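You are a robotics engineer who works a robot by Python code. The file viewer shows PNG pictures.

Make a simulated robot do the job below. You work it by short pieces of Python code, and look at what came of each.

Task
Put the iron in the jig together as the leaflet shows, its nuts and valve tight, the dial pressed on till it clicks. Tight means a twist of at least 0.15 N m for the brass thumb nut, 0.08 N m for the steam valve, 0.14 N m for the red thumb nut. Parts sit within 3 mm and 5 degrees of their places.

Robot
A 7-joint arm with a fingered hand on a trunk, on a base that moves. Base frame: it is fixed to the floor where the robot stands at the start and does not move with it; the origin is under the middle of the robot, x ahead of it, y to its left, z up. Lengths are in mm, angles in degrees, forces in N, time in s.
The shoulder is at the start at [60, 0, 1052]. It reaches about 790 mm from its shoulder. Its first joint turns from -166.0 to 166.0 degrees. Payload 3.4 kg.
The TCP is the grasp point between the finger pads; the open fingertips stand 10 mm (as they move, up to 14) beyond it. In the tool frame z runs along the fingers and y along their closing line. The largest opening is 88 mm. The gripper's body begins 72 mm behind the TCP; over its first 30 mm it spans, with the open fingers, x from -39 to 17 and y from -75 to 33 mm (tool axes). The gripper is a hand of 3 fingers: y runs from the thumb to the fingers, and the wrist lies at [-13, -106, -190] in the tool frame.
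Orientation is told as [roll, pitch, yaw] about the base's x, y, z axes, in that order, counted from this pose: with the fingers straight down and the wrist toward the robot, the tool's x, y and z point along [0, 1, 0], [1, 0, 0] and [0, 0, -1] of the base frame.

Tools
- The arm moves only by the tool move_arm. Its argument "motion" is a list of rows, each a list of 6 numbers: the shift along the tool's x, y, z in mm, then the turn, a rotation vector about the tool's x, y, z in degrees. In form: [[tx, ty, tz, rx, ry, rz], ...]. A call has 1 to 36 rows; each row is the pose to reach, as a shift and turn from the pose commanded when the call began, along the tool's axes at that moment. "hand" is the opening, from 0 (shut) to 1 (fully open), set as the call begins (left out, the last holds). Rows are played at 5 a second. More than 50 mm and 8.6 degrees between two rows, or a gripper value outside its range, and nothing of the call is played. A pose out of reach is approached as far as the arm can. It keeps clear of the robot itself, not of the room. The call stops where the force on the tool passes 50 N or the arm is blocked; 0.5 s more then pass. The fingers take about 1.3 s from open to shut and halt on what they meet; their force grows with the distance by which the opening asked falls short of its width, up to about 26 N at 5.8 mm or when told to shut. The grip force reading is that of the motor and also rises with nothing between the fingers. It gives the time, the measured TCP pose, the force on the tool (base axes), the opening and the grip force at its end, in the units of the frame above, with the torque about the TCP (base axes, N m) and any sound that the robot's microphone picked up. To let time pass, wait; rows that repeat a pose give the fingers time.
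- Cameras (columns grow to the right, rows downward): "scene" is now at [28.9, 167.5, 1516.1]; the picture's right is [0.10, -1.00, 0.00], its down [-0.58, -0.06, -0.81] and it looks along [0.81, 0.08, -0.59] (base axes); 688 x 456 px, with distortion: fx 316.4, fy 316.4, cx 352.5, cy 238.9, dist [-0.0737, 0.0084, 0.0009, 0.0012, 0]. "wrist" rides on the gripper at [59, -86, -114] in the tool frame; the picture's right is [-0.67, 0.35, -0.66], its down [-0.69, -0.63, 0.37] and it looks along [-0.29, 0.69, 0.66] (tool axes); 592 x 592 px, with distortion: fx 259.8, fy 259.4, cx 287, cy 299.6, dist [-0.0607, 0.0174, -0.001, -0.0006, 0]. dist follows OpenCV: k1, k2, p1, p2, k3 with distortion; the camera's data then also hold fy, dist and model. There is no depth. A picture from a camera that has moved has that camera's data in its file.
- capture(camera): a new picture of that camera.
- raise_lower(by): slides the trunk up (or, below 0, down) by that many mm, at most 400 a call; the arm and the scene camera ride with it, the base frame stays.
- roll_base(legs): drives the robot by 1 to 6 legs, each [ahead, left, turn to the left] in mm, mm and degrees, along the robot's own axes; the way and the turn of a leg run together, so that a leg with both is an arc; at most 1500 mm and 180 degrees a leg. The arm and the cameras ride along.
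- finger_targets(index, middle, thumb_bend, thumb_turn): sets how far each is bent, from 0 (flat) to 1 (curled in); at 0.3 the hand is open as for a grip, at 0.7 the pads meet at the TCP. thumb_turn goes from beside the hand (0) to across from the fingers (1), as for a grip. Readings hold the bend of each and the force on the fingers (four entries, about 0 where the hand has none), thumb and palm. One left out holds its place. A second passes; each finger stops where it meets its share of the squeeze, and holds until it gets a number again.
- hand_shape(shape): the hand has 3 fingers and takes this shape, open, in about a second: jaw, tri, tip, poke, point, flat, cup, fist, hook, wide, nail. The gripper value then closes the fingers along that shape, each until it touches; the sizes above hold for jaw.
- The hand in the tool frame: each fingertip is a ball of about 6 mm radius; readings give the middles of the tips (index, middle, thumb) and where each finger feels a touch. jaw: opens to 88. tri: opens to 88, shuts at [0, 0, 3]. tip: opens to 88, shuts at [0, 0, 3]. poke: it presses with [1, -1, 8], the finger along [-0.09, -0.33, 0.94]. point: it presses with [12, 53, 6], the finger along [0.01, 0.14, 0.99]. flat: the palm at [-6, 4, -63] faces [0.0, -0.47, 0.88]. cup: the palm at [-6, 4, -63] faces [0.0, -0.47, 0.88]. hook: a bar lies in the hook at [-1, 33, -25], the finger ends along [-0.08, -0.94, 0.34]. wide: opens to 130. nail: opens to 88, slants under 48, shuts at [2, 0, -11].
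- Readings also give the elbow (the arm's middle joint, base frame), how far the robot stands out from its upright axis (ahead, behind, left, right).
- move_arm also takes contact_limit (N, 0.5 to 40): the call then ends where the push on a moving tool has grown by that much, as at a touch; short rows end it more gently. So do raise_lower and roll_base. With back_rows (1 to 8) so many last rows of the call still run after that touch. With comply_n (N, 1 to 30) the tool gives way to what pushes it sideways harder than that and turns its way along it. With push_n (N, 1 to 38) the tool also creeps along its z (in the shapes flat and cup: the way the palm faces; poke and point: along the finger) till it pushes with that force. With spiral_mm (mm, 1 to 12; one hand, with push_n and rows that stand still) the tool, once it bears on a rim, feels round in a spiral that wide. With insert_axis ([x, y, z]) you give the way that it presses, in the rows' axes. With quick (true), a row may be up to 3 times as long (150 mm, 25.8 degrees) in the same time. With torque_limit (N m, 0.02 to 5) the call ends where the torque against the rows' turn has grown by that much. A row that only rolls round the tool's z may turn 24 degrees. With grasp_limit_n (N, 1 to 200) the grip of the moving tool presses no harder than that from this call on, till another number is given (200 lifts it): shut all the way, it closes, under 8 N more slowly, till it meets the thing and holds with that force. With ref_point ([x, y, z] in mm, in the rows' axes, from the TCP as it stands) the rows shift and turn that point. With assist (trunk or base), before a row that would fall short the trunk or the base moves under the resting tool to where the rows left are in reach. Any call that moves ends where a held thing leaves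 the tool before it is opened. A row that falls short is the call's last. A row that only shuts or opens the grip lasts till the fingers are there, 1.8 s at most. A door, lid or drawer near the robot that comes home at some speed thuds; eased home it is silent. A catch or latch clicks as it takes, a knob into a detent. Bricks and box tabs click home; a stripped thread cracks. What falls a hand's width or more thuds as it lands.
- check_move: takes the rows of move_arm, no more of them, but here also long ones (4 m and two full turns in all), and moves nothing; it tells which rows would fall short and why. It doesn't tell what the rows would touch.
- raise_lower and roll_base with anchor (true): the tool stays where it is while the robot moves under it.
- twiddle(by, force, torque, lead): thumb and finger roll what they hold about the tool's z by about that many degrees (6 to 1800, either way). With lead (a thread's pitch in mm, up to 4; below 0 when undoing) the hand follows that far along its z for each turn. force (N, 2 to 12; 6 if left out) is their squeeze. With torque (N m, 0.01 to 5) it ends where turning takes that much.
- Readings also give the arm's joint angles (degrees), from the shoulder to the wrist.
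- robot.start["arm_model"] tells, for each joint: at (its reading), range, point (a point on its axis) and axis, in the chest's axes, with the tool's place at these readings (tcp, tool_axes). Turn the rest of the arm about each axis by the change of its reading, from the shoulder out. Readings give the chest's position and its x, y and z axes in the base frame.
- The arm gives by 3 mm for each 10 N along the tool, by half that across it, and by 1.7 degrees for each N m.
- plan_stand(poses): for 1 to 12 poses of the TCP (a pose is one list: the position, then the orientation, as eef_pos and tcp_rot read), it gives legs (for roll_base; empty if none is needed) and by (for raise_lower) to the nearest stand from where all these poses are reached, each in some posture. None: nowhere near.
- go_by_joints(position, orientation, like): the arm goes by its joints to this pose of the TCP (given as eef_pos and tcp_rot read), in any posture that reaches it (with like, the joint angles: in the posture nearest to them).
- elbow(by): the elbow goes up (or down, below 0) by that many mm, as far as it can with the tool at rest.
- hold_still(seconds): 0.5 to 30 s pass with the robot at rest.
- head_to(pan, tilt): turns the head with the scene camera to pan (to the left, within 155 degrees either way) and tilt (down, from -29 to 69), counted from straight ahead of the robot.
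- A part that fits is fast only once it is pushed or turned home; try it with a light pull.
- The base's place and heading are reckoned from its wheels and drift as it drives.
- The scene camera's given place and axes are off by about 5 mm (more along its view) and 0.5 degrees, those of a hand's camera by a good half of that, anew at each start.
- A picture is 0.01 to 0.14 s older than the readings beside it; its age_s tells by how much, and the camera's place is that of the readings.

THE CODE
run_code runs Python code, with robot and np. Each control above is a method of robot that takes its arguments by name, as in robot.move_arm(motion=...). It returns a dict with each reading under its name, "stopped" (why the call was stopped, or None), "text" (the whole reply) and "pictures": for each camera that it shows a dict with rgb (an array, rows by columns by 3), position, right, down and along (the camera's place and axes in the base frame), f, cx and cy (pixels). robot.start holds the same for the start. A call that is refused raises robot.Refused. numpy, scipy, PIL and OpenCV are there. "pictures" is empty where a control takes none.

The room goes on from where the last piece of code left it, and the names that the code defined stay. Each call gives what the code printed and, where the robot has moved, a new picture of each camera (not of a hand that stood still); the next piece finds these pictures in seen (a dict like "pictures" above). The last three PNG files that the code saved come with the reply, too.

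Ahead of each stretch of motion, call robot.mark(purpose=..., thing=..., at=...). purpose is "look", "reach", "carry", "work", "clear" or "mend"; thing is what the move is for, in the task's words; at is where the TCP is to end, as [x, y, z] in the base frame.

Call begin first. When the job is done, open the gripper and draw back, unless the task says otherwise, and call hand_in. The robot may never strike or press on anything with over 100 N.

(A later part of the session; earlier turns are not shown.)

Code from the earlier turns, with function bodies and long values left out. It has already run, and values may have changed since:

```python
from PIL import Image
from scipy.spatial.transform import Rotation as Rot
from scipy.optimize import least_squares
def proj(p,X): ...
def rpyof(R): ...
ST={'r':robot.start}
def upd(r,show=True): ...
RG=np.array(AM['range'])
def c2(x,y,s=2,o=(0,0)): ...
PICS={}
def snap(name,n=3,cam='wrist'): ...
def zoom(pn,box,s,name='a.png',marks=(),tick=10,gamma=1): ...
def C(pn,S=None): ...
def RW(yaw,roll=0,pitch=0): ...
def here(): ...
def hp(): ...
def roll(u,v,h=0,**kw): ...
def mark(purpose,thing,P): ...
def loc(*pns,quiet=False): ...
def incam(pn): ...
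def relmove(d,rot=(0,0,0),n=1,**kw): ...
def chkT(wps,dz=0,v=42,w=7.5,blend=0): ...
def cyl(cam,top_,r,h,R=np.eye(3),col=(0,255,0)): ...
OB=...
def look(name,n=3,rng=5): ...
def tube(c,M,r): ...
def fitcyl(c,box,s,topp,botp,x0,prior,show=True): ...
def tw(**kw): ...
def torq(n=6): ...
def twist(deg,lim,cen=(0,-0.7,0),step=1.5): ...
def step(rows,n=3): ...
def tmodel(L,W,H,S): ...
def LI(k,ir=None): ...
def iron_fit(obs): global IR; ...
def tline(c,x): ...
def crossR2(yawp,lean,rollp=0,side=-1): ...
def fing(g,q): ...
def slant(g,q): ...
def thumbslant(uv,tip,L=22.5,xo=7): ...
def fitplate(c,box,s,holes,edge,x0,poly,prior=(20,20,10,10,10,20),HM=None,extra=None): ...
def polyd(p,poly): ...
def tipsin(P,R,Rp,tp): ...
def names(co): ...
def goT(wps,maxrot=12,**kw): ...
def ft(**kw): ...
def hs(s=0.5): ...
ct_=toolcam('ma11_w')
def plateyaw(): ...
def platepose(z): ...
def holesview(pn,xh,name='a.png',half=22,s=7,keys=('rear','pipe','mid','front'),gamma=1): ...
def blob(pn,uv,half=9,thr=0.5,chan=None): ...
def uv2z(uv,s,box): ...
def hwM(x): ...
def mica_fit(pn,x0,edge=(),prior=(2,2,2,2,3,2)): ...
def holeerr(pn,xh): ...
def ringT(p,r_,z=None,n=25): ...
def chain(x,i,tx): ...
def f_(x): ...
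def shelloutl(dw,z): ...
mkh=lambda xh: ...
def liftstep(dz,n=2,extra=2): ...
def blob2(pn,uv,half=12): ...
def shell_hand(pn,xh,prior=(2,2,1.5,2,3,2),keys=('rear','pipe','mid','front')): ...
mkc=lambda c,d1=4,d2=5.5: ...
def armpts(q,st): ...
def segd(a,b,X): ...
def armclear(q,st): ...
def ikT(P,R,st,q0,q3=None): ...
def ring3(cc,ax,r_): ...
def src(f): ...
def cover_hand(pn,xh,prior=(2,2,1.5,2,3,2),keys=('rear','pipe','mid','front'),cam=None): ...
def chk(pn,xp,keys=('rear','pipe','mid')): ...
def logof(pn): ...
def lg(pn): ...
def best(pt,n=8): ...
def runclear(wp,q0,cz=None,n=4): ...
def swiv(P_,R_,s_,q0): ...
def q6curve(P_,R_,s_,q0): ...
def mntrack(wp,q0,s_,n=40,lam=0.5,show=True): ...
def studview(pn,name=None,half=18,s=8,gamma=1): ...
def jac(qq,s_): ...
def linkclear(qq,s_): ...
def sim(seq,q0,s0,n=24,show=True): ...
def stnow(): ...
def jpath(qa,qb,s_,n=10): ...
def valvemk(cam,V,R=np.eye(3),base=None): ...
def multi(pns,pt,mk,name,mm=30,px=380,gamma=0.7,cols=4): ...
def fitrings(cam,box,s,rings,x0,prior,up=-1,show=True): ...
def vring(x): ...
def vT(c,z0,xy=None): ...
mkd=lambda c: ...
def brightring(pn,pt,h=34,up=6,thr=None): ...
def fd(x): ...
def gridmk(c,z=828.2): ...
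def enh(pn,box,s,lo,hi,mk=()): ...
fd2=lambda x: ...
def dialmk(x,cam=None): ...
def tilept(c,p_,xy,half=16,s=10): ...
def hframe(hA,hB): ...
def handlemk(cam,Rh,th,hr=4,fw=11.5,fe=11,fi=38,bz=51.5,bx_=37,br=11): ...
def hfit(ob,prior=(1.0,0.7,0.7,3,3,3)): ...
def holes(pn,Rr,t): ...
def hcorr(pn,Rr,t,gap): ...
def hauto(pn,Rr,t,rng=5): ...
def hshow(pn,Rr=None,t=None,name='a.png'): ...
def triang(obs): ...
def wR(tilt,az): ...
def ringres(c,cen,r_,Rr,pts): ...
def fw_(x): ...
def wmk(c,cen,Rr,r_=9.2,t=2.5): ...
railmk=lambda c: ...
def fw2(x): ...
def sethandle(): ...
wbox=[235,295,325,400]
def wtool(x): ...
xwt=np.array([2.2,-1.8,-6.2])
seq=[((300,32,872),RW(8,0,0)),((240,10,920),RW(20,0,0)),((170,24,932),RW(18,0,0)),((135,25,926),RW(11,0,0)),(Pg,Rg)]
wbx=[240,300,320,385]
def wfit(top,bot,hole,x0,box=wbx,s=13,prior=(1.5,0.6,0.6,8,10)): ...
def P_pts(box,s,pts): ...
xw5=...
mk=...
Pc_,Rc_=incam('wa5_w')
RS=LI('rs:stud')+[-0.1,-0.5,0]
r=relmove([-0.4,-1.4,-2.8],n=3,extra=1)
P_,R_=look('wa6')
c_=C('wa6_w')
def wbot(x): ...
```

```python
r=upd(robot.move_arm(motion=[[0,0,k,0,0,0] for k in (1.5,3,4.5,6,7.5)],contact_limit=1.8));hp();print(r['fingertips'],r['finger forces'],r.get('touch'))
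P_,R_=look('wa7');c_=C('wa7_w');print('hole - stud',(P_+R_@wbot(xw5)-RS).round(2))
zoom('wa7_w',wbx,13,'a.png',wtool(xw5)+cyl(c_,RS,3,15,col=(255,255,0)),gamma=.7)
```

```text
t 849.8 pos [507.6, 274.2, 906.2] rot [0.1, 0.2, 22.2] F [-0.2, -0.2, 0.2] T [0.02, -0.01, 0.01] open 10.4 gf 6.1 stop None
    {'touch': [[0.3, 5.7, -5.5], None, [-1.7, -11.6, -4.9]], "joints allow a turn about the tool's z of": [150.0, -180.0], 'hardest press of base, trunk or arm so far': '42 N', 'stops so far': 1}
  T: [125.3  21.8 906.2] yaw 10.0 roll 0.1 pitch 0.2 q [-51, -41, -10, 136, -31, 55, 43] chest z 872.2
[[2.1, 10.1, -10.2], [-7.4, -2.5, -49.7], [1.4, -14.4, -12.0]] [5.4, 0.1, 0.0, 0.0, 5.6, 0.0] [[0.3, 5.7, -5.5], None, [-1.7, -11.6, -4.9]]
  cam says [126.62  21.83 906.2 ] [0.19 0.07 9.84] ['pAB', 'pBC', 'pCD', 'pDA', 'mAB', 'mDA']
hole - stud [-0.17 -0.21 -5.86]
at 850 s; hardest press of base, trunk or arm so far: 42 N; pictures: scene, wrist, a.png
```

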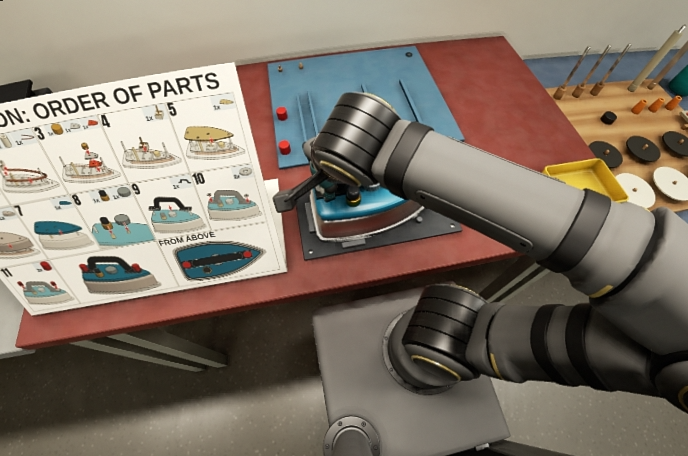

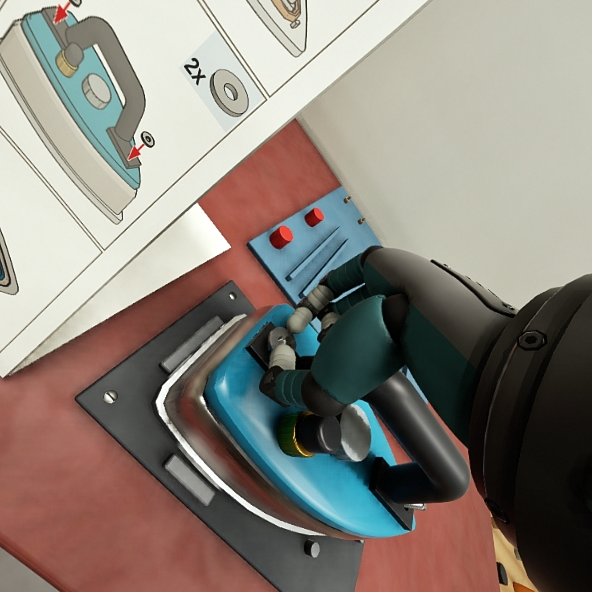

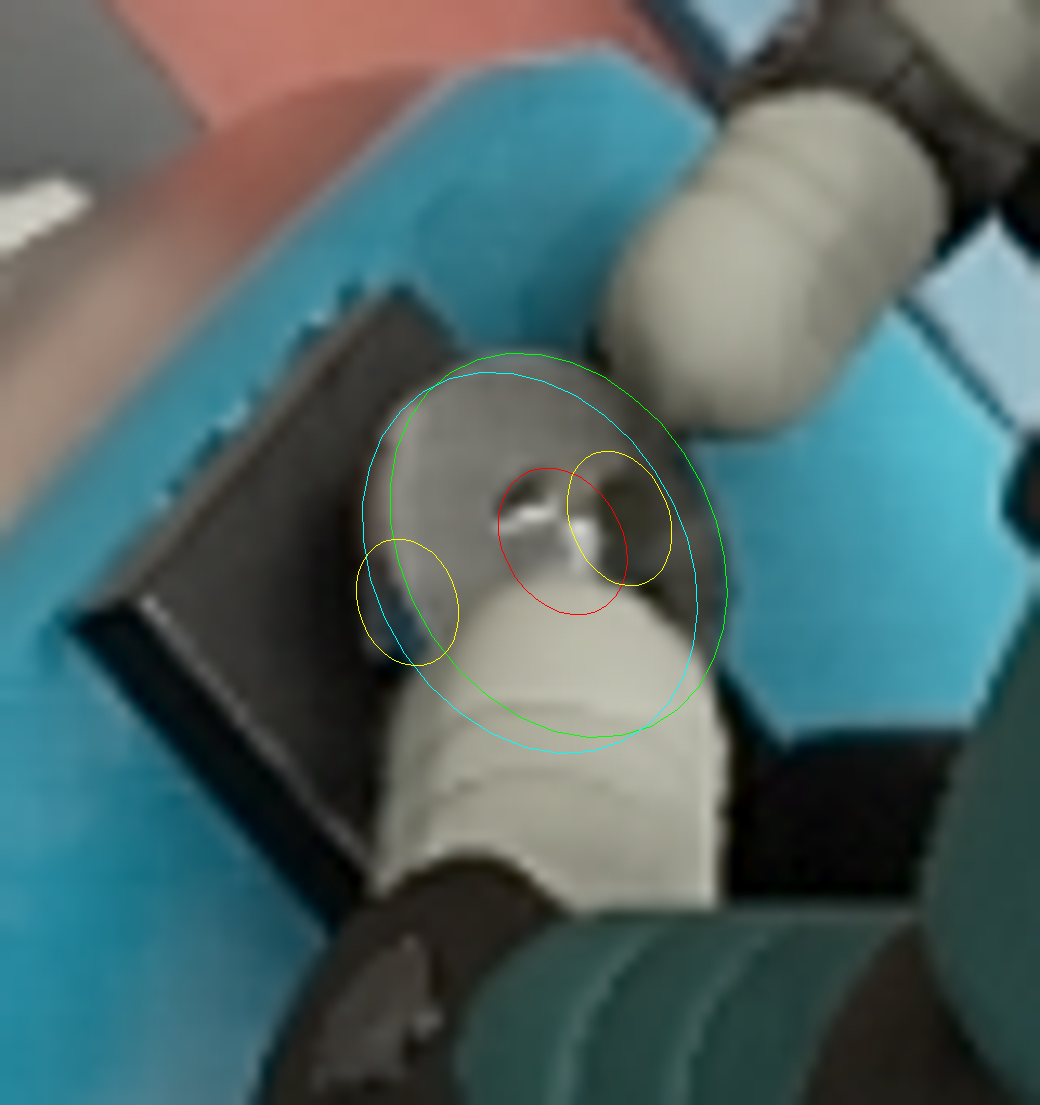

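```python
r=upd(robot.move_arm(motion=[[0,0,k,0,0,0] for k in (2.5,5,7,8)],contact_limit=1.8));hp();print(r['finger forces'])
mark('clear','washer',(130,26,930))
r=upd(robot.move_arm(motion=[[0]*6,[0]*6,[0,0,-5,0,0,0],[0.8,0,-16,0,0,0],[2,0,-28,0,0,0]],hand=0.3));hp()
P_,R_=look('wa8');c_=C('wa8_w')
zoom('wa8_w',[215,315,295,400],12,'a.png',wmk(c_,np.r_[RS[:2],903.3],np.eye(3),8.9,2.3)+cyl(c_,RS,3,12.5,col=(255,255,0)),gamma=.7)
snap('wa8',1,'scene');cs_=C('wa8_s')
mk=[(proj(cs_,np.array([[u_,v_,z_] for z_ in np.linspace(0,800,9)])),col,'l') for (u_,v_,col) in [(30,-450,(255,0,0)),(30,-500,(0,255,0)),(30,-550,(0,255,255)),(120,-495,(255,255,0))]]
zoom('wa8_s',[400,180,688,456],4,'b.png',mk,gamma=.6)
```

```text
t 851.0 pos [508.6, 274.6, 900.3] rot [0.1, 0.2, 22.2] F [0.0, 0.1, 0.3] T [0.01, 0.03, -0.01] open 10.4 gf 6.3 stop None
    {'touch': [[0.3, 6.6, -6.3], None, [-0.5, -11.4, -4.5]], "joints allow a turn about the tool's z of": [150.0, -210.0], 'hardest press of base, trunk or arm so far': '42 N', 'stops so far': 1}
  T: [126.4  22.  900.3] yaw 10.0 roll 0.1 pitch 0.2 q [-50, -41, -10, 138, -31, 54, 44] chest z 872.2
[5.8, 0.0, 0.0, 0.0, 6.0, 0.0]
t 853.4 pos [506.3, 276.7, 925.6] rot [0.1, 0.2, 22.2] F [-0.3, 0.4, 0.4] T [0.0, -0.03, -0.06] open 26.5 gf 0.0 stop None
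    {"joints allow a turn about the tool's z of": [120.0, -170.0], 'hardest press of base, trunk or arm so far': '42 N', 'stops so far': 1}
  T: [124.6  24.5 925.6] yaw 10.0 roll 0.1 pitch 0.2 q [-51, -41, -9, 132, -29, 59, 42] chest z 872.2
  cam says [126.01  24.12 926.07] [0.14 0.05 9.88] ['pAB', 'pBC', 'pCD', 'pDA', 'mAB', 'mCD', 'mDA']
at 853 s; hardest press of base, trunk or arm so far: 42 N; pictures: scene, wrist, a.png, b.png
```

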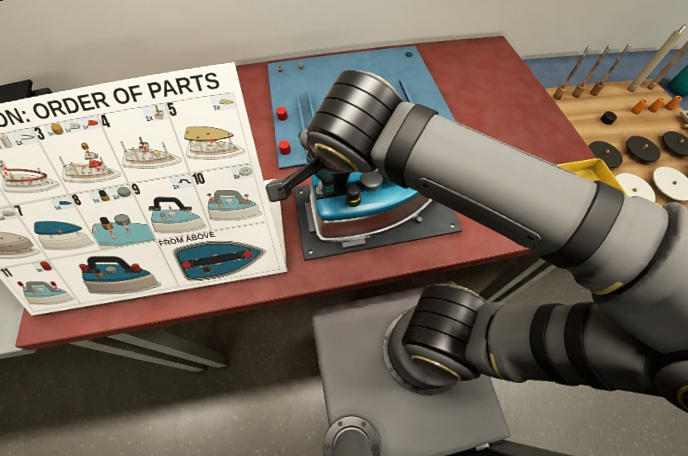

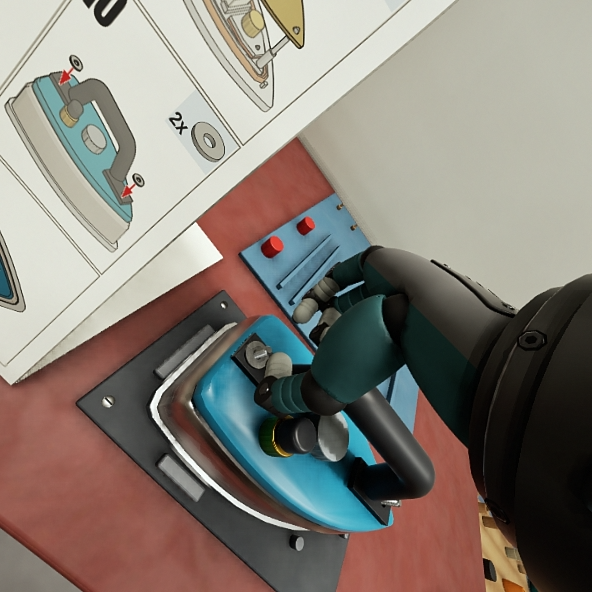

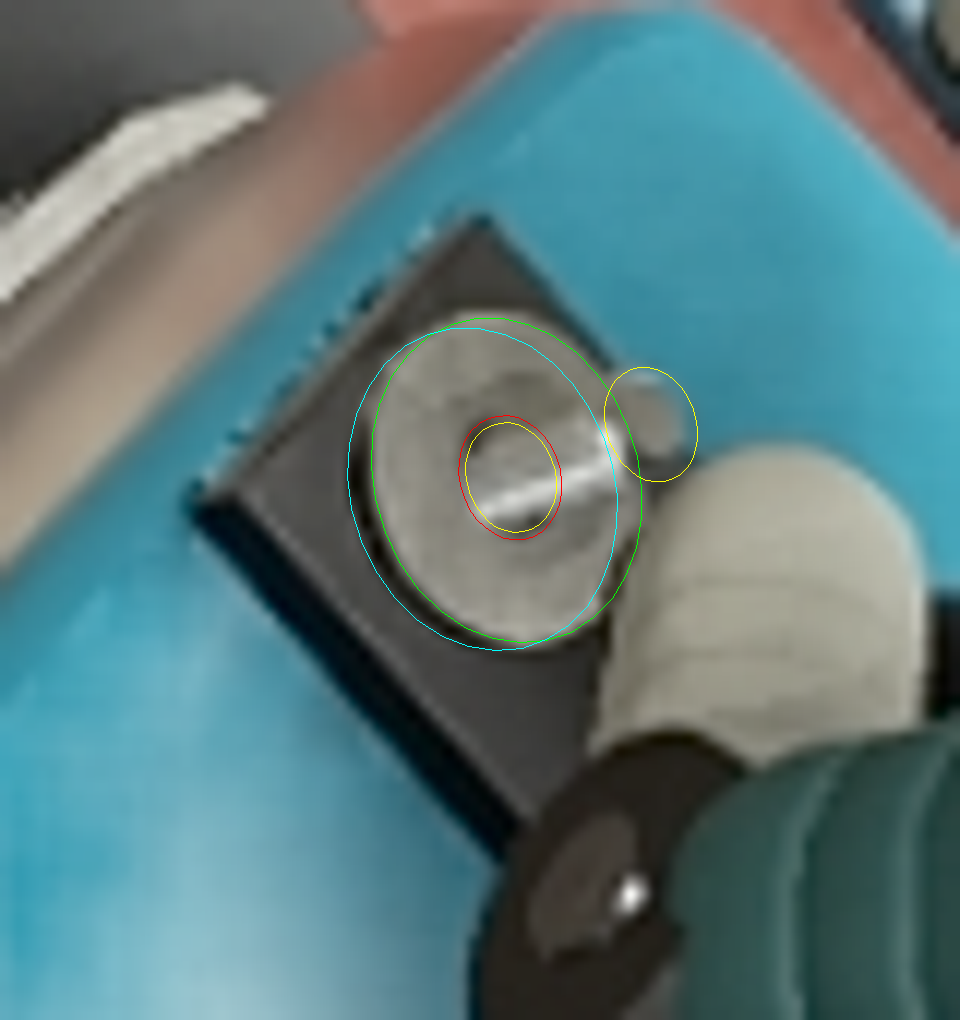

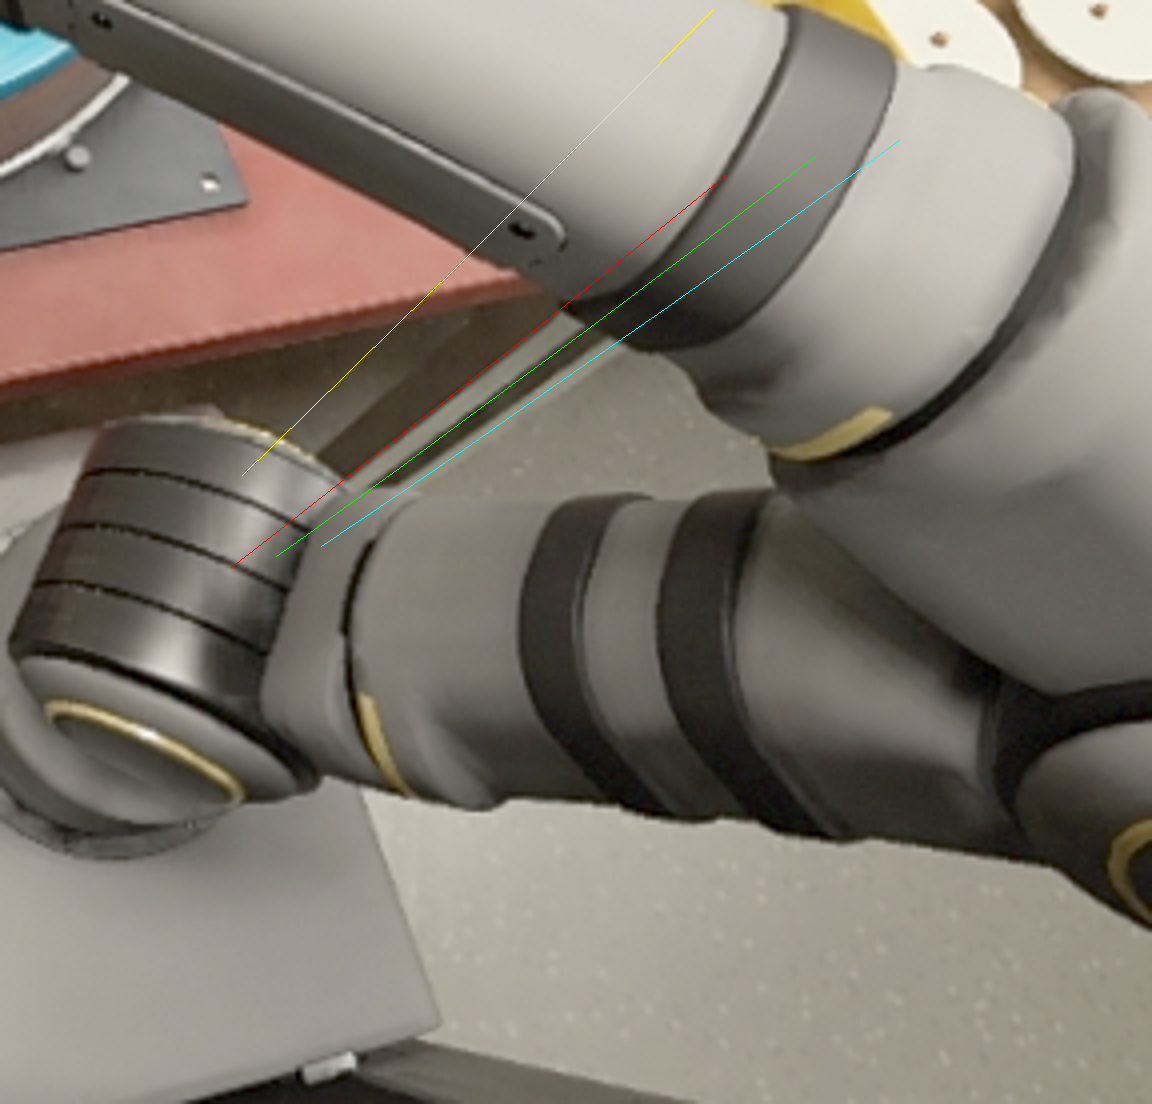

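```python
ss=[k for k in PICS if k.endswith('_s')];
for k in ss:
    try: print(k,np.round(C(k)['position']).astype(int).tolist(),end=' | ')
    except Exception as e: print(k,'x',end=' | ')
```

```text
s3_s [-390, -3, 1476] | st_s [-359, 14, 1513] | s2_s [-390, -4, 1476] | s4_s [-389, -4, 1476] | el1_s [-221, -43, 1386] | el4_s [-221, -43, 1386] | el5_s [-220, -43, 1386] | el6_s [-221, -43, 1386] | el10_s [-221, -43, 1386] | el11_s [-221, -43, 1386] | el16_s [-221, -43, 1386] | sl1_s [-220, -43, 1387] | ga0_s [-190, 73, 1386] | g0_s [-190, 73, 1386] | g7_s [-312, 74, 1386] | l0_s [-190, 45, 1386] | l5_s [-310, 48, 1386] | n0_s [-309, 48, 1386] | n1_s [-269, 49, 1386] | t0_s [-270, 49, 1257] | m1_s [-153, 72, 1346] | ma0_s [-152, 72, 1346] | ma13_s [-153, 72, 1347] | ma14_s [-291, 66, 1347] | sh0_s [-291, 66, 1459] | sh1_s [-247, -340, 1459] | sh21_s [-303, 50, 1350] | sh28_s [-303, 50, 1460] | cv0_s [-195, 370, 1538] | cv1_s [-196, 366, 1538] | cw2_s [-196, 366, 1538] | cw3_s [-197, 366, 1538] | cw4_s [-197, 366, 1538] | cw27_s [-196, 367, 1539] | cw40_s [-198, 365, 1539] | va0_s [-197, 365, 1539] | lf9_s [-197, 365, 1297] | va1_s [-171, 37, 1297] | va7_s [-172, 36, 1297] | wa8_s [-171, 36, 1297] |
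at 853 s; hardest press of base, trunk or arm so far: 42 N; pictures: none, as the robot has not moved
```

```python
o=Image.new('RGB',(1376,1824))
for i,pn in enumerate(['sh1_s','st_s']):
    cs_=C(pn);mk=[(proj(cs_,np.array([[u_,v_,z_] for z_ in np.linspace(0,780,9)])),col,'l') for (u_,v_,col) in [(30,-470,(255,0,0)),(30,-520,(0,255,0))]]
    mk.append((proj(cs_,np.array([[-160-277,-200-265,0],[117,-200-265,0],[117,-200+274,0]])),(255,255,0),'l'))
    o.paste(zoom(pn,[0,0,688,456],2,None,mk,gamma=.6),(0,912*i))
o.save('a.png')
```

```text
at 853 s; hardest press of base, trunk or arm so far: 42 N; pictures: a.png
```

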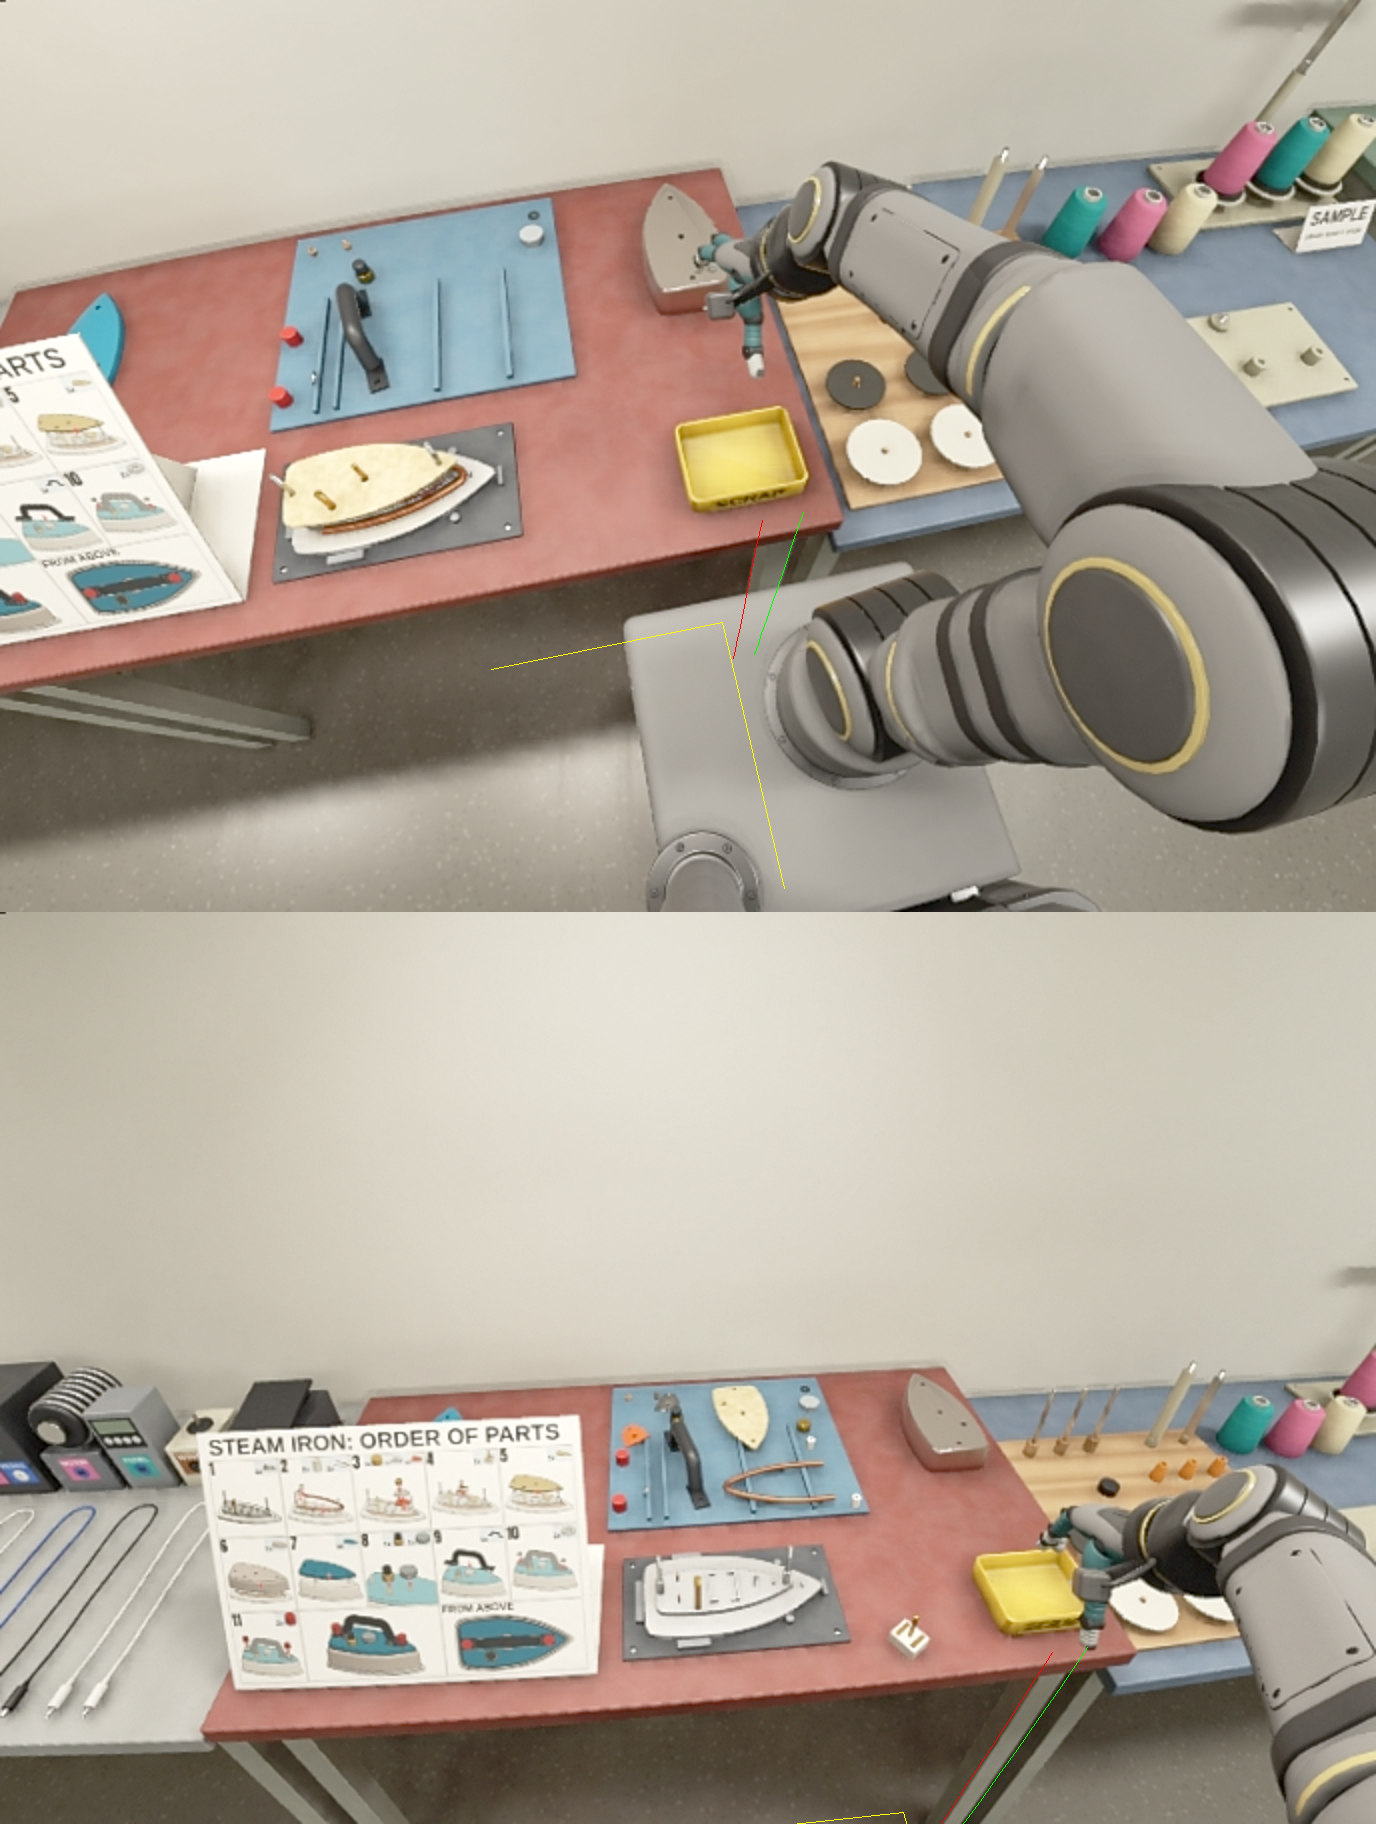

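```python
q_=np.array(ST['r']['joint angles']);s_=stnow()
for s1 in ([-158,-168,0.6,872.2],[-158,-168,0.6,900]):
    print(s1)
    seq=[((170,24,935),RW(16,0,0)),((240,0,935),RW(18,0,0)),((300,-50,925),RW(10,0,0)),((315,-109,925),RW(10,0,0),s1),((470,-215,880),RW(-8,0,0)),((553,-256,845),RW(-8,0,0)),((553,-256,823),None),((553,-256,845),None),((400,-215,900),RW(-10,0,0)),((200,-150,935),RW(-15,0,0)),((128,-135,917),RW(-15,0,0)),((128,-135,900),None)]
    qq=sim(seq,q_,s_)
```

```text
[-158, -168, 0.6, 872.2]
[170.  24. 935.] [ 0.  0. 16.] [-173. -109.    1.  872.] q [-55 -34 -19 126 -28  54  30] elbow [-171. -213. 1106.] leaflet,table [56 57] q6min 54 lim 15 err 0.0
[240.   0. 935.] [ 0.  0. 18.] [-173. -109.    1.  872.] q [-60 -24 -36 116 -23  48  15] elbow [-134. -189. 1122.] leaflet,table [48 57] q6min 48 lim 22 err 0.0
[300. -50. 925.] [ 0.  0. 10.] [-173. -109.    1.  872.] q [-62 -13 -51 108 -14  44   7] elbow [-105. -154. 1131.] leaflet,table [50 57] q6min 44 lim 32 err 0.0
[ 315. -109.  925.] [ 0.  0. 10.] [-158. -168.    1.  872.] q [-62 -13 -51 108 -14  44   7] elbow [ -90. -213. 1131.] leaflet,table [93 44] q6min 44 lim 39 err 0.0
[ 470. -215.  880.] [ 0.  0. -8.] [-158. -168.    1.  872.] q [-28  37 -54  72  40  49 -19] elbow [  68. -111. 1068.] leaflet,table [162  43] q6min 42 lim 40 err 0.0
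[ 553. -256.  845.] [ 0.  0. -8.] [-158. -168.    1.  872.] q [  1  65 -47  21  48  63  -9] elbow [ 149. -194.  959.] leaflet,table [167  24] q6min 49 lim 19 err 0.0
[ 553. -256.  823.] [ 0.  0. -8.] [-158. -168.    1.  872.] q [ -3  63 -47  32  48  57 -13] elbow [ 147. -176.  969.] leaflet,table [214  24] q6min 57 lim 20 err 0.0
[ 553. -256.  845.] [ 0.  0. -8.] [-158. -168.    1.  872.] q [  1  65 -47  21  48  63  -9] elbow [ 149. -194.  959.] leaflet,table [216  24] q6min 57 lim 19 err 0.0
[ 400. -215.  900.] [  0.   0. -10.] [-158. -168.    1.  872.] q [-47  21 -66  91  28  44 -15] elbow [  -3. -112. 1111.] leaflet,table [171  33] q6min 44 lim 30 err 0.0
[ 200. -150.  935.] [  0.   0. -15.] [-158. -168.    1.  872.] q [-129   47 -146  127   31   58  -11] elbow [-192.  -22. 1070.] leaflet,table [147  43] q6min 41 lim 1 err 0.0
[ 128. -135.  917.] [  0.   0. -15.] [-158. -168.    1.  872.] q [-137   65 -154  139   31   66  -11] elbow [-253.   -8. 1011.] leaflet,table [146  43] q6min 58 lim -7 err 0.0
[ 128. -135.  900.] [  0.   0. -15.] [-158. -168.    1.  872.] q [-138   66 -153  143   32   63  -11] elbow [-257.   -8. 1006.] leaflet,table [147  43] q6min 63 lim -7 err 0.0
[-158, -168, 0.6, 900]
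[170.  24. 935.] [ 0.  0. 16.] [-173. -109.    1.  872.] q [-55 -34 -19 126 -28  54  30] elbow [-171. -213. 1106.] leaflet,table [56 57] q6min 54 lim 15 err 0.0
[240.   0. 935.] [ 0.  0. 18.] [-173. -109.    1.  872.] q [-60 -24 -36 116 -23  48  15] elbow [-134. -189. 1122.] leaflet,table [48 57] q6min 48 lim 22 err 0.0
[300. -50. 925.] [ 0.  0. 10.] [-173. -109.    1.  872.] q [-62 -13 -51 108 -14  44   7] elbow [-105. -154. 1131.] leaflet,table [50 57] q6min 44 lim 32 err 0.0
[ 315. -109.  925.] [ 0.  0. 10.] [-158. -168.    1.  900.] q [-62 -12 -52 112 -14  39   7] elbow [ -88. -210. 1159.] leaflet,table [93 57] q6min 39 lim 35 err 0.0
[ 470. -215.  880.] [ 0.  0. -8.] [-158. -168.    1.  900.] q [-28  38 -53  76  42  45 -21] elbow [  70. -107. 1093.] leaflet,table [162  60] q6min 37 lim 36 err 0.0
[ 553. -256.  845.] [ 0.  0. -8.] [-158. -168.    1.  900.] q [ -4  63 -47  34  49  56 -13] elbow [ 147. -173.  997.] leaflet,table [167  51] q6min 45 lim 32 err 0.0
[ 553. -256.  823.] [ 0.  0. -8.] [-158. -168.    1.  900.] q [ -6  63 -46  39  49  52 -16] elbow [ 147. -166.  997.] leaflet,table [203  51] q6min 52 lim 32 err 0.0
[ 553. -256.  845.] [ 0.  0. -8.] [-158. -168.    1.  900.] q [ -4  63 -47  34  49  56 -13] elbow [ 147. -173.  997.] leaflet,table [204  51] q6min 52 lim 32 err 0.0
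[ 400. -215.  900.] [  0.   0. -10.] [-158. -168.    1.  900.] q [-46  22 -64  95  31  40 -17] elbow [   1. -109. 1136.] leaflet,table [171  56] q6min 40 lim 37 err 0.0
[ 200. -150.  935.] [  0.   0. -15.] [-158. -168.    1.  900.] q [-130   48 -145  132   32   53  -11] elbow [-196.  -24. 1096.] leaflet,table [147  60] q6min 36 lim 2 err 0.0
[ 128. -135.  917.] [  0.   0. -15.] [-158. -168.    1.  900.] q [-140   66 -152  145   32   61  -10] elbow [-261.  -11. 1033.] leaflet,table [146  60] q6min 53 lim -5 err 0.0
[ 128. -135.  900.] [  0.   0. -15.] [-158. -168.    1.  900.] q [-141   67 -151  148   33   59  -10] elbow [-265.  -12. 1029.] leaflet,table [147  60] q6min 59 lim -5 err 0.0
at 853 s; hardest press of base, trunk or arm so far: 42 N; pictures: none, as the robot has not moved
```

```python
def ironpts():
    pts=[]
    for k in ('handle','h2','h3'):
        o=OB[k];pts+=[np.r_[o[1]*(1-t)+o[2]*t,o[3]] for t in np.linspace(0,1,8)]
    for k in ('rs','fs'): pts.append(np.r_[OB[k][1],920,11])
    pts.append(np.r_[OB['valve'][1],916,11])
    for v_ in np.linspace(50,-165,12):
        w_=np.interp(v_,[-165,-110,-50,0,50],[8,38,52,54,48])
        for s in (-1,0,1): pts.append([125.5+s*w_,v_,888,8])
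    for u_ in (40,100,160):
        for v_ in (-390,-470,-545): pts.append([u_,v_,860,5])
    return np.array(pts)
IP=ironpts()
def ironclear(qq,s_):
    p=armpts(qq,s_)[2];X=IP[:,:3];f=lambda a,b,r_:(segd(a,b,X)-IP[:,3]).min()-r_
    return min(f(p[5],p[4],40),f(p[4],p[3],50),f(p[3],p[3]+1e-3,68),f(p[1],p[3],55),f(p[5],p[5]+1e-3,55))
def sim2(seq,q0,s0,n=24):
    qq=np.array(q0,float);s0=np.array(s0,float);P0,R0_,_=armpts(qq,s0)
    for it_ in seq:
        P_,R_,s1=(list(it_)+[None])[:3];s1=s0 if s1 is None else np.array(s1,float)
        P_=P0+np.r_[s1[0]-s0[0],s1[1]-s0[1],s1[3]-s0[3]] if P_ is None else np.array(P_,float);R_=R0_ if R_ is None else R_
        mn=np.array([999,999,999.]);lim=999;em=0
        for i,t in enumerate(np.linspace(0,1,n+1)[1:]):
            a=P0+(P_-P0)*t;b=Rot.from_rotvec(Rot.from_matrix(R_@R0_.T).as_rotvec()*t).as_matrix()@R0_;s=s0+(s1-s0)*t
            for k in range(3):
                p,rr,J=jac(qq,s);e=np.r_[a-p,Rot.from_matrix(b@rr.T).as_rotvec()*200];qq=qq+J.T@np.linalg.solve(J@J.T+2.5e-3*np.eye(6),e)
            em=max(em,np.linalg.norm(armpts(qq,s)[0]-a));lim=min(lim,(qq-RG[:,0]).min(),(RG[:,1]-qq).min())
            if i%3==2: mn=np.minimum(mn,[*linkclear(qq,s),ironclear(qq,s)])
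        P0,R0_,s0=P_,R_,s1
        print(P_.round(),'yaw %.0f'%rpyof(R_)[2],s1.round(),'q',qq.round().astype(int),'elbow',armpts(qq,s0)[2][3].round(),'leaf,table,iron',mn.round(),'lim',round(lim),'err',round(em,1))
    return qq
q_=np.array(ST['r']['joint angles']);s_=stnow()
sA=s_+[0,0,0,50];sB=np.array([-158,-168,0.6,sA[3]]);sC=sB-[0,0,0,70]
seq=[(None,None,sA),((150,-20,990),RW(8,0,0)),((280,-130,985),RW(0,0,0)),(None,None,sB),((470,-245,890),RW(-8,0,0)),((553,-256,845),RW(-8,0,0)),((553,-256,823),None),((553,-256,845),None),((400,-235,915),RW(-8,0,0)),((220,-175,985),RW(-5,0,0)),((128,-138,992),RW(-5,0,0)),(None,None,sC),((128,-135,900),None)]
qq=sim2(seq,q_,s_)
```

```text
[128.  23. 976.] yaw 10 [-173. -109.    1.  922.] q [-51 -41  -9 132 -29  59  42] elbow [-198. -225. 1142.] leaf,table,iron [ 56.  60. 131.] lim 15 err 0.0
[150. -20. 990.] yaw 8 [-173. -109.    1.  922.] q [-49 -42 -16 130 -31  60  35] elbow [-202. -231. 1137.] leaf,table,iron [ 63.  86. 134.] lim 15 err 0.0
[ 280. -130.  985.] yaw 0 [-173. -109.    1.  922.] q [-57 -23 -50 111 -26  49  15] elbow [-134. -192. 1171.] leaf,table,iron [109.  86. 134.] lim 18 err 0.0
[ 295. -189.  985.] yaw 0 [-158. -168.    1.  922.] q [-57 -23 -50 111 -26  49  15] elbow [-119. -251. 1171.] leaf,table,iron [152.  75. 134.] lim 36 err 0.0
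[ 470. -245.  890.] yaw -8 [-158. -168.    1.  922.] q [-138  -38 -131   76  -42   43   22] elbow [  54. -266. 1114.] leaf,table,iron [213.  75. 125.] lim 16 err 0.0
[ 553. -256.  845.] yaw -8 [-158. -168.    1.  922.] q [-155  -63 -135   39  -47   52   13] elbow [ 134. -244. 1020.] leaf,table,iron [260.  72.  62.] lim 9 err 0.0
[ 553. -256.  823.] yaw -8 [-158. -168.    1.  922.] q [-155  -63 -136   42  -47   48   15] elbow [ 134. -249. 1017.] leaf,table,iron [260.  72.  63.] lim 9 err 0.0
[ 553. -256.  845.] yaw -8 [-158. -168.    1.  922.] q [-155  -63 -135   39  -47   52   13] elbow [ 134. -244. 1020.] leaf,table,iron [260.  72.  62.] lim 9 err 0.0
[ 400. -235.  915.] yaw -8 [-158. -168.    1.  922.] q [-121  -21 -121   96  -31   38   20] elbow [ -14. -246. 1159.] leaf,table,iron [261.  75.  86.] lim 10 err 0.0
[ 220. -175.  985.] yaw -5 [-158. -168.    1.  922.] q [-121   41 -146  125   40   58  -31] elbow [-160.  -31. 1138.] leaf,table,iron [188.  75. 134.] lim 1 err 0.0
[ 128. -138.  992.] yaw -5 [-158. -168.    1.  922.] q [-130   63 -157  135   38   72  -28] elbow [-230.    6. 1068.] leaf,table,iron [184.  75. 134.] lim -10 err 0.0
[ 128. -138.  922.] yaw -5 [-158. -168.    1.  852.] q [-130   63 -157  135   38   72  -28] elbow [-230.    6.  998.] leaf,table,iron [171.  35. 131.] lim -10 err 0.0
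[ 128. -135.  900.] yaw -5 [-158. -168.    1.  852.] q [-131   65 -156  139   39   70  -28] elbow [-236.    8.  990.] leaf,table,iron [163.  35. 114.] lim -10 err 0.0
at 853 s; hardest press of base, trunk or arm so far: 42 N; pictures: none, as the robot has not moved
```

```python
for vb in (-109,-135):
    sB=np.array([-157,vb,0.6,sA[3]]);sC=sB-[0,0,0,70];print(vb)
    seq=[(None,None,sA),((150,-20,990),RW(8,0,0)),((280,-130,985),RW(0,0,0)),(None,None,sB),((470,-240,890),RW(-12,0,0)),((553,-256,845),RW(-12,0,0)),((553,-256,823),None),((553,-256,845),None),((430,-235,925),RW(-8,0,0)),((250,-190,990),RW(0,0,0)),((128,-138,992),RW(5,0,0)),(None,None,sC),((128,-135,900),None)]
    qq=sim2(seq,q_,s_)
```

```text
-109
[128.  23. 976.] yaw 10 [-173. -109.    1.  922.] q [-51 -41  -9 132 -29  59  42] elbow [-198. -225. 1142.] leaf,table,iron [ 56.  60. 131.] lim 15 err 0.0
[150. -20. 990.] yaw 8 [-173. -109.    1.  922.] q [-49 -42 -16 130 -31  60  35] elbow [-202. -231. 1137.] leaf,table,iron [ 63.  86. 134.] lim 15 err 0.0
[ 280. -130.  985.] yaw 0 [-173. -109.    1.  922.] q [-57 -23 -50 111 -26  49  15] elbow [-134. -192. 1171.] leaf,table,iron [109.  86. 134.] lim 18 err 0.0
[ 296. -130.  985.] yaw 0 [-157. -109.    1.  922.] q [-57 -23 -50 111 -26  49  15] elbow [-118. -192. 1171.] leaf,table,iron [145.  74. 119.] lim 36 err 0.0
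[ 470. -240.  890.] yaw -12 [-157. -109.    1.  922.] q [-134  -40 -132   73  -41   44   19] elbow [  53. -222. 1107.] leaf,table,iron [161.  74. 106.] lim 15 err 0.0
[ 553. -256.  845.] yaw -12 [-157. -109.    1.  922.] q [-155  -68 -135   27  -45   55    7] elbow [ 141. -191.  998.] leaf,table,iron [207.  68.  16.] lim 9 err 0.0
[ 553. -256.  823.] yaw -12 [-157. -109.    1.  922.] q [-153  -68 -136   33  -46   51    9] elbow [ 138. -199.  999.] leaf,table,iron [207.  68.  17.] lim 9 err 0.0
[ 553. -256.  845.] yaw -12 [-157. -109.    1.  922.] q [-155  -68 -135   27  -45   55    7] elbow [ 141. -191.  998.] leaf,table,iron [207.  68.  16.] lim 9 err 0.0
[ 430. -235.  925.] yaw -8 [-157. -109.    1.  922.] q [-123  -32 -123   82  -34   44   12] elbow [  12. -220. 1134.] leaf,table,iron [212.  73.  48.] lim 12 err 0.0
[ 250. -190.  990.] yaw 0 [-157. -109.    1.  922.] q [-40 -31 -44 116 -23  51   3] elbow [-168. -202. 1158.] leaf,table,iron [206.  74. 119.] lim 25 err 0.0
[ 128. -138.  992.] yaw 5 [-157. -109.    1.  922.] q [-28 -58 -21 134 -24  65   9] elbow [-269. -218. 1088.] leaf,table,iron [199.  74. 119.] lim 13 err 0.0
[ 128. -138.  922.] yaw 5 [-157. -109.    1.  852.] q [-28 -58 -21 134 -24  65   9] elbow [-269. -218. 1018.] leaf,table,iron [188.  34. 116.] lim 13 err 0.0
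[ 128. -135.  900.] yaw 5 [-157. -109.    1.  852.] q [-27 -59 -22 139 -25  62  10] elbow [-273. -218. 1013.] leaf,table,iron [180.  34. 119.] lim 8 err 0.0
-135
[128.  23. 976.] yaw 10 [-173. -109.    1.  922.] q [-51 -41  -9 132 -29  59  42] elbow [-198. -225. 1142.] leaf,table,iron [ 56.  60. 131.] lim 15 err 0.0
[150. -20. 990.] yaw 8 [-173. -109.    1.  922.] q [-49 -42 -16 130 -31  60  35] elbow [-202. -231. 1137.] leaf,table,iron [ 63.  86. 134.] lim 15 err 0.0
[ 280. -130.  985.] yaw 0 [-173. -109.    1.  922.] q [-57 -23 -50 111 -26  49  15] elbow [-134. -192. 1171.] leaf,table,iron [109.  86. 134.] lim 18 err 0.0
[ 296. -156.  985.] yaw 0 [-157. -135.    1.  922.] q [-57 -23 -50 111 -26  49  15] elbow [-118. -218. 1171.] leaf,table,iron [148.  74. 125.] lim 36 err 0.0
[ 470. -240.  890.] yaw -12 [-157. -135.    1.  922.] q [-137  -38 -132   75  -43   44   24] elbow [  53. -238. 1112.] leaf,table,iron [183.  74. 113.] lim 15 err 0.1
[ 553. -256.  845.] yaw -12 [-157. -135.    1.  922.] q [-155  -64 -136   35  -47   53   13] elbow [ 137. -217. 1012.] leaf,table,iron [231.  71.  40.] lim 9 err 0.0
[ 553. -256.  823.] yaw -12 [-157. -135.    1.  922.] q [-153  -65 -137   39  -48   49   15] elbow [ 135. -222. 1011.] leaf,table,iron [231.  70.  40.] lim 10 err 0.0
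[ 553. -256.  845.] yaw -12 [-157. -135.    1.  922.] q [-155  -64 -136   35  -47   53   13] elbow [ 137. -217. 1012.] leaf,table,iron [231.  70.  40.] lim 9 err 0.0
[ 430. -235.  925.] yaw -8 [-157. -135.    1.  922.] q [-125  -30 -123   84  -35   44   16] elbow [  12. -237. 1139.] leaf,table,iron [233.  74.  64.] lim 11 err 0.0
[ 250. -190.  990.] yaw 0 [-157. -135.    1.  922.] q [-43 -32 -41 117 -26  52  10] elbow [-166. -232. 1156.] leaf,table,iron [206.  74. 124.] lim 25 err 0.0
[ 128. -138.  992.] yaw 5 [-157. -135.    1.  922.] q [-33 -58 -18 135 -26  66  17] elbow [-259. -257. 1089.] leaf,table,iron [199.  74. 125.] lim 12 err 0.0
[ 128. -138.  922.] yaw 5 [-157. -135.    1.  852.] q [-33 -58 -18 135 -26  66  17] elbow [-259. -257. 1019.] leaf,table,iron [188.  34. 122.] lim 12 err 0.0
[ 128. -135.  900.] yaw 5 [-157. -135.    1.  852.] q [-32 -59 -19 139 -27  62  18] elbow [-263. -256. 1015.] leaf,table,iron [180.  34. 119.] lim 8 err 0.0
at 853 s; hardest press of base, trunk or arm so far: 42 N; pictures: none, as the robot has not moved
```

```python
WB=np.array([551.0,-254.6,830.5])
mark('reach','washer',(553,-256,845))
r=upd(robot.raise_lower(by=50),False);hp()
r=roll(-157,-138,0.6)
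P_,R_=look('wc0')
q_=np.array(ST['r']['joint angles']);s_=stnow();print(s_,here()[0])
seq=[((200,-70,990),RW(6,0,0)),((296,-160,985),RW(0,0,0)),((470,-240,890),RW(-12,0,0)),((552,-256,843),RW(-12,0,0))]
qq=sim2(seq,q_,s_);print(chkT(seq+[((554,-257,821),RW(-12,0,0))]))
```

```text
T: [125.1  23.1 976.6] yaw 10.0 roll 0.2 pitch 0.2 q [-52, -41, -10, 132, -30, 58, 42] chest z 923.8
t 855.7 pos [527.5, 250.4, 976.9] rot [0.2, 0.1, 22.2] F [-0.3, 0.1, 0.3] T [-0.02, 0.06, 0.03] open 26.5 gf 0.0 stop None
    {'hardest press of base, trunk or arm so far': '42 N', 'stops so far': 1}
  base [-163.4 -133.5    0.3]
  T: [139.7  -5.7 976.9] yaw 10.0 roll 0.2 pitch 0.1 q [-52, -41, -10, 132, -30, 59, 42] chest z 923.8
  cam says [141.53  -5.35 976.91] [0.11 0.06 9.86] ['pAB', 'pBC', 'pCD', 'pDA', 'mAB', 'mCD', 'mDA']
[-163.38 -133.52    0.28  923.8 ] [139.74  -5.66 976.9 ]
[200. -70. 990.] yaw 6 [-163. -134.    0.  924.] q [-50 -37 -24 125 -32  56  30] elbow [-176. -245. 1151.] leaf,table,iron [ 91.  80. 131.] lim 15 err 0.0
[ 296. -160.  985.] yaw 0 [-163. -134.    0.  924.] q [-58 -22 -53 110 -25  48  13] elbow [-120. -214. 1174.] leaf,table,iron [121.  80. 131.] lim 22 err 0.0
[ 470. -240.  890.] yaw -12 [-163. -134.    0.  924.] q [-138  -40 -133   73  -43   44   23] elbow [  53. -237. 1109.] leaf,table,iron [187.  80. 116.] lim 14 err 0.0
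[ 552. -256.  843.] yaw -12 [-163. -134.    0.  924.] q [-157  -67 -136   29  -46   55   11] elbow [ 137. -207. 1001.] leaf,table,iron [229.  72.  30.] lim 7 err 0.0
every row is in reach
at 856 s; hardest press of base, trunk or arm so far: 42 N; pictures: scene, wrist
```

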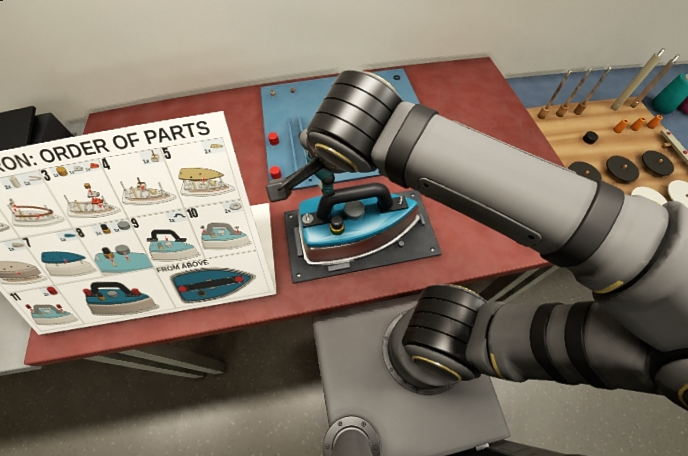

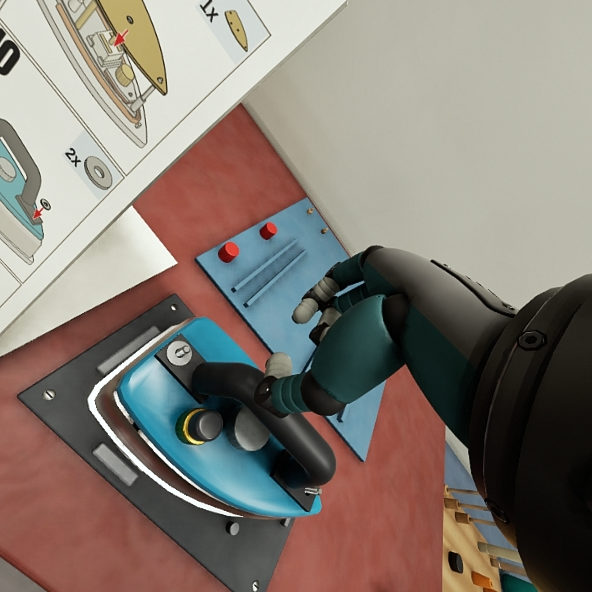

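```python
loc('wc0_w');hp()
seq=[((200,-70,990),RW(6,0,0)),((296,-160,985),RW(0,0,0)),((470,-240,890),RW(-12,0,0)),((552,-256.5,838),RW(-12,0,0))]
r=goT(seq,maxrot=30,v=34,blend=.7,extra=1,hand=0.35);print(r['fingertips'])
P_,R_=look('wc1');c_=C('wc1_w')
zoom('wc1_w',wbox,10,'a.png',wmk(c_,WB,np.eye(3),8.9,2.3),gamma=.8)
print(ironclear(np.array(r['joint angles']),stnow()))
```

```text
loc [('wc0_w', ['pAB', 'pBC', 'pCD', 'pDA', 'mAB', 'mCD', 'mDA'], array([-0.  , -0.  , -0.2 ,  0.01, -0.02, -0.  ]))] [(('stand', 13), array([-6.02,  0.36, -1.47]), array([0.63, 0.86, 0.11]))]
  T: [140.9  -6.3 976.9] yaw 9.8 roll 0.2 pitch 0.1 q [-52, -41, -10, 132, -30, 59, 42] chest z 923.8
t 860.1 pos [984.1, 93.3, 835.9] rot [-0.1, 0.0, 0.4] F [-0.4, 1.0, 0.9] T [0.04, 0.04, -0.03] open 29.5 gf 0.1 stop None
    {"joints allow a turn about the tool's z of": [20.0, -10.0], 'hardest press of base, trunk or arm so far': '42 N', 'stops so far': 1}
  T: [ 553.3 -257.5  835.9] yaw -12.0 roll -0.1 pitch 0.0 q [-3, 67, -50, 34, 52, 53, -13] chest z 923.0
[[1.6, 20.7, -9.5], [-7.0, -3.5, -39.6], [1.2, -22.5, -11.3]]
  cam says [ 553.93 -256.26  835.58] [ -0.08   0.   -12.07] ['mBC', 'mCD']
1.8812005917435215
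at 860 s; hardest press of base, trunk or arm so far: 42 N; pictures: scene, wrist, a.png
```

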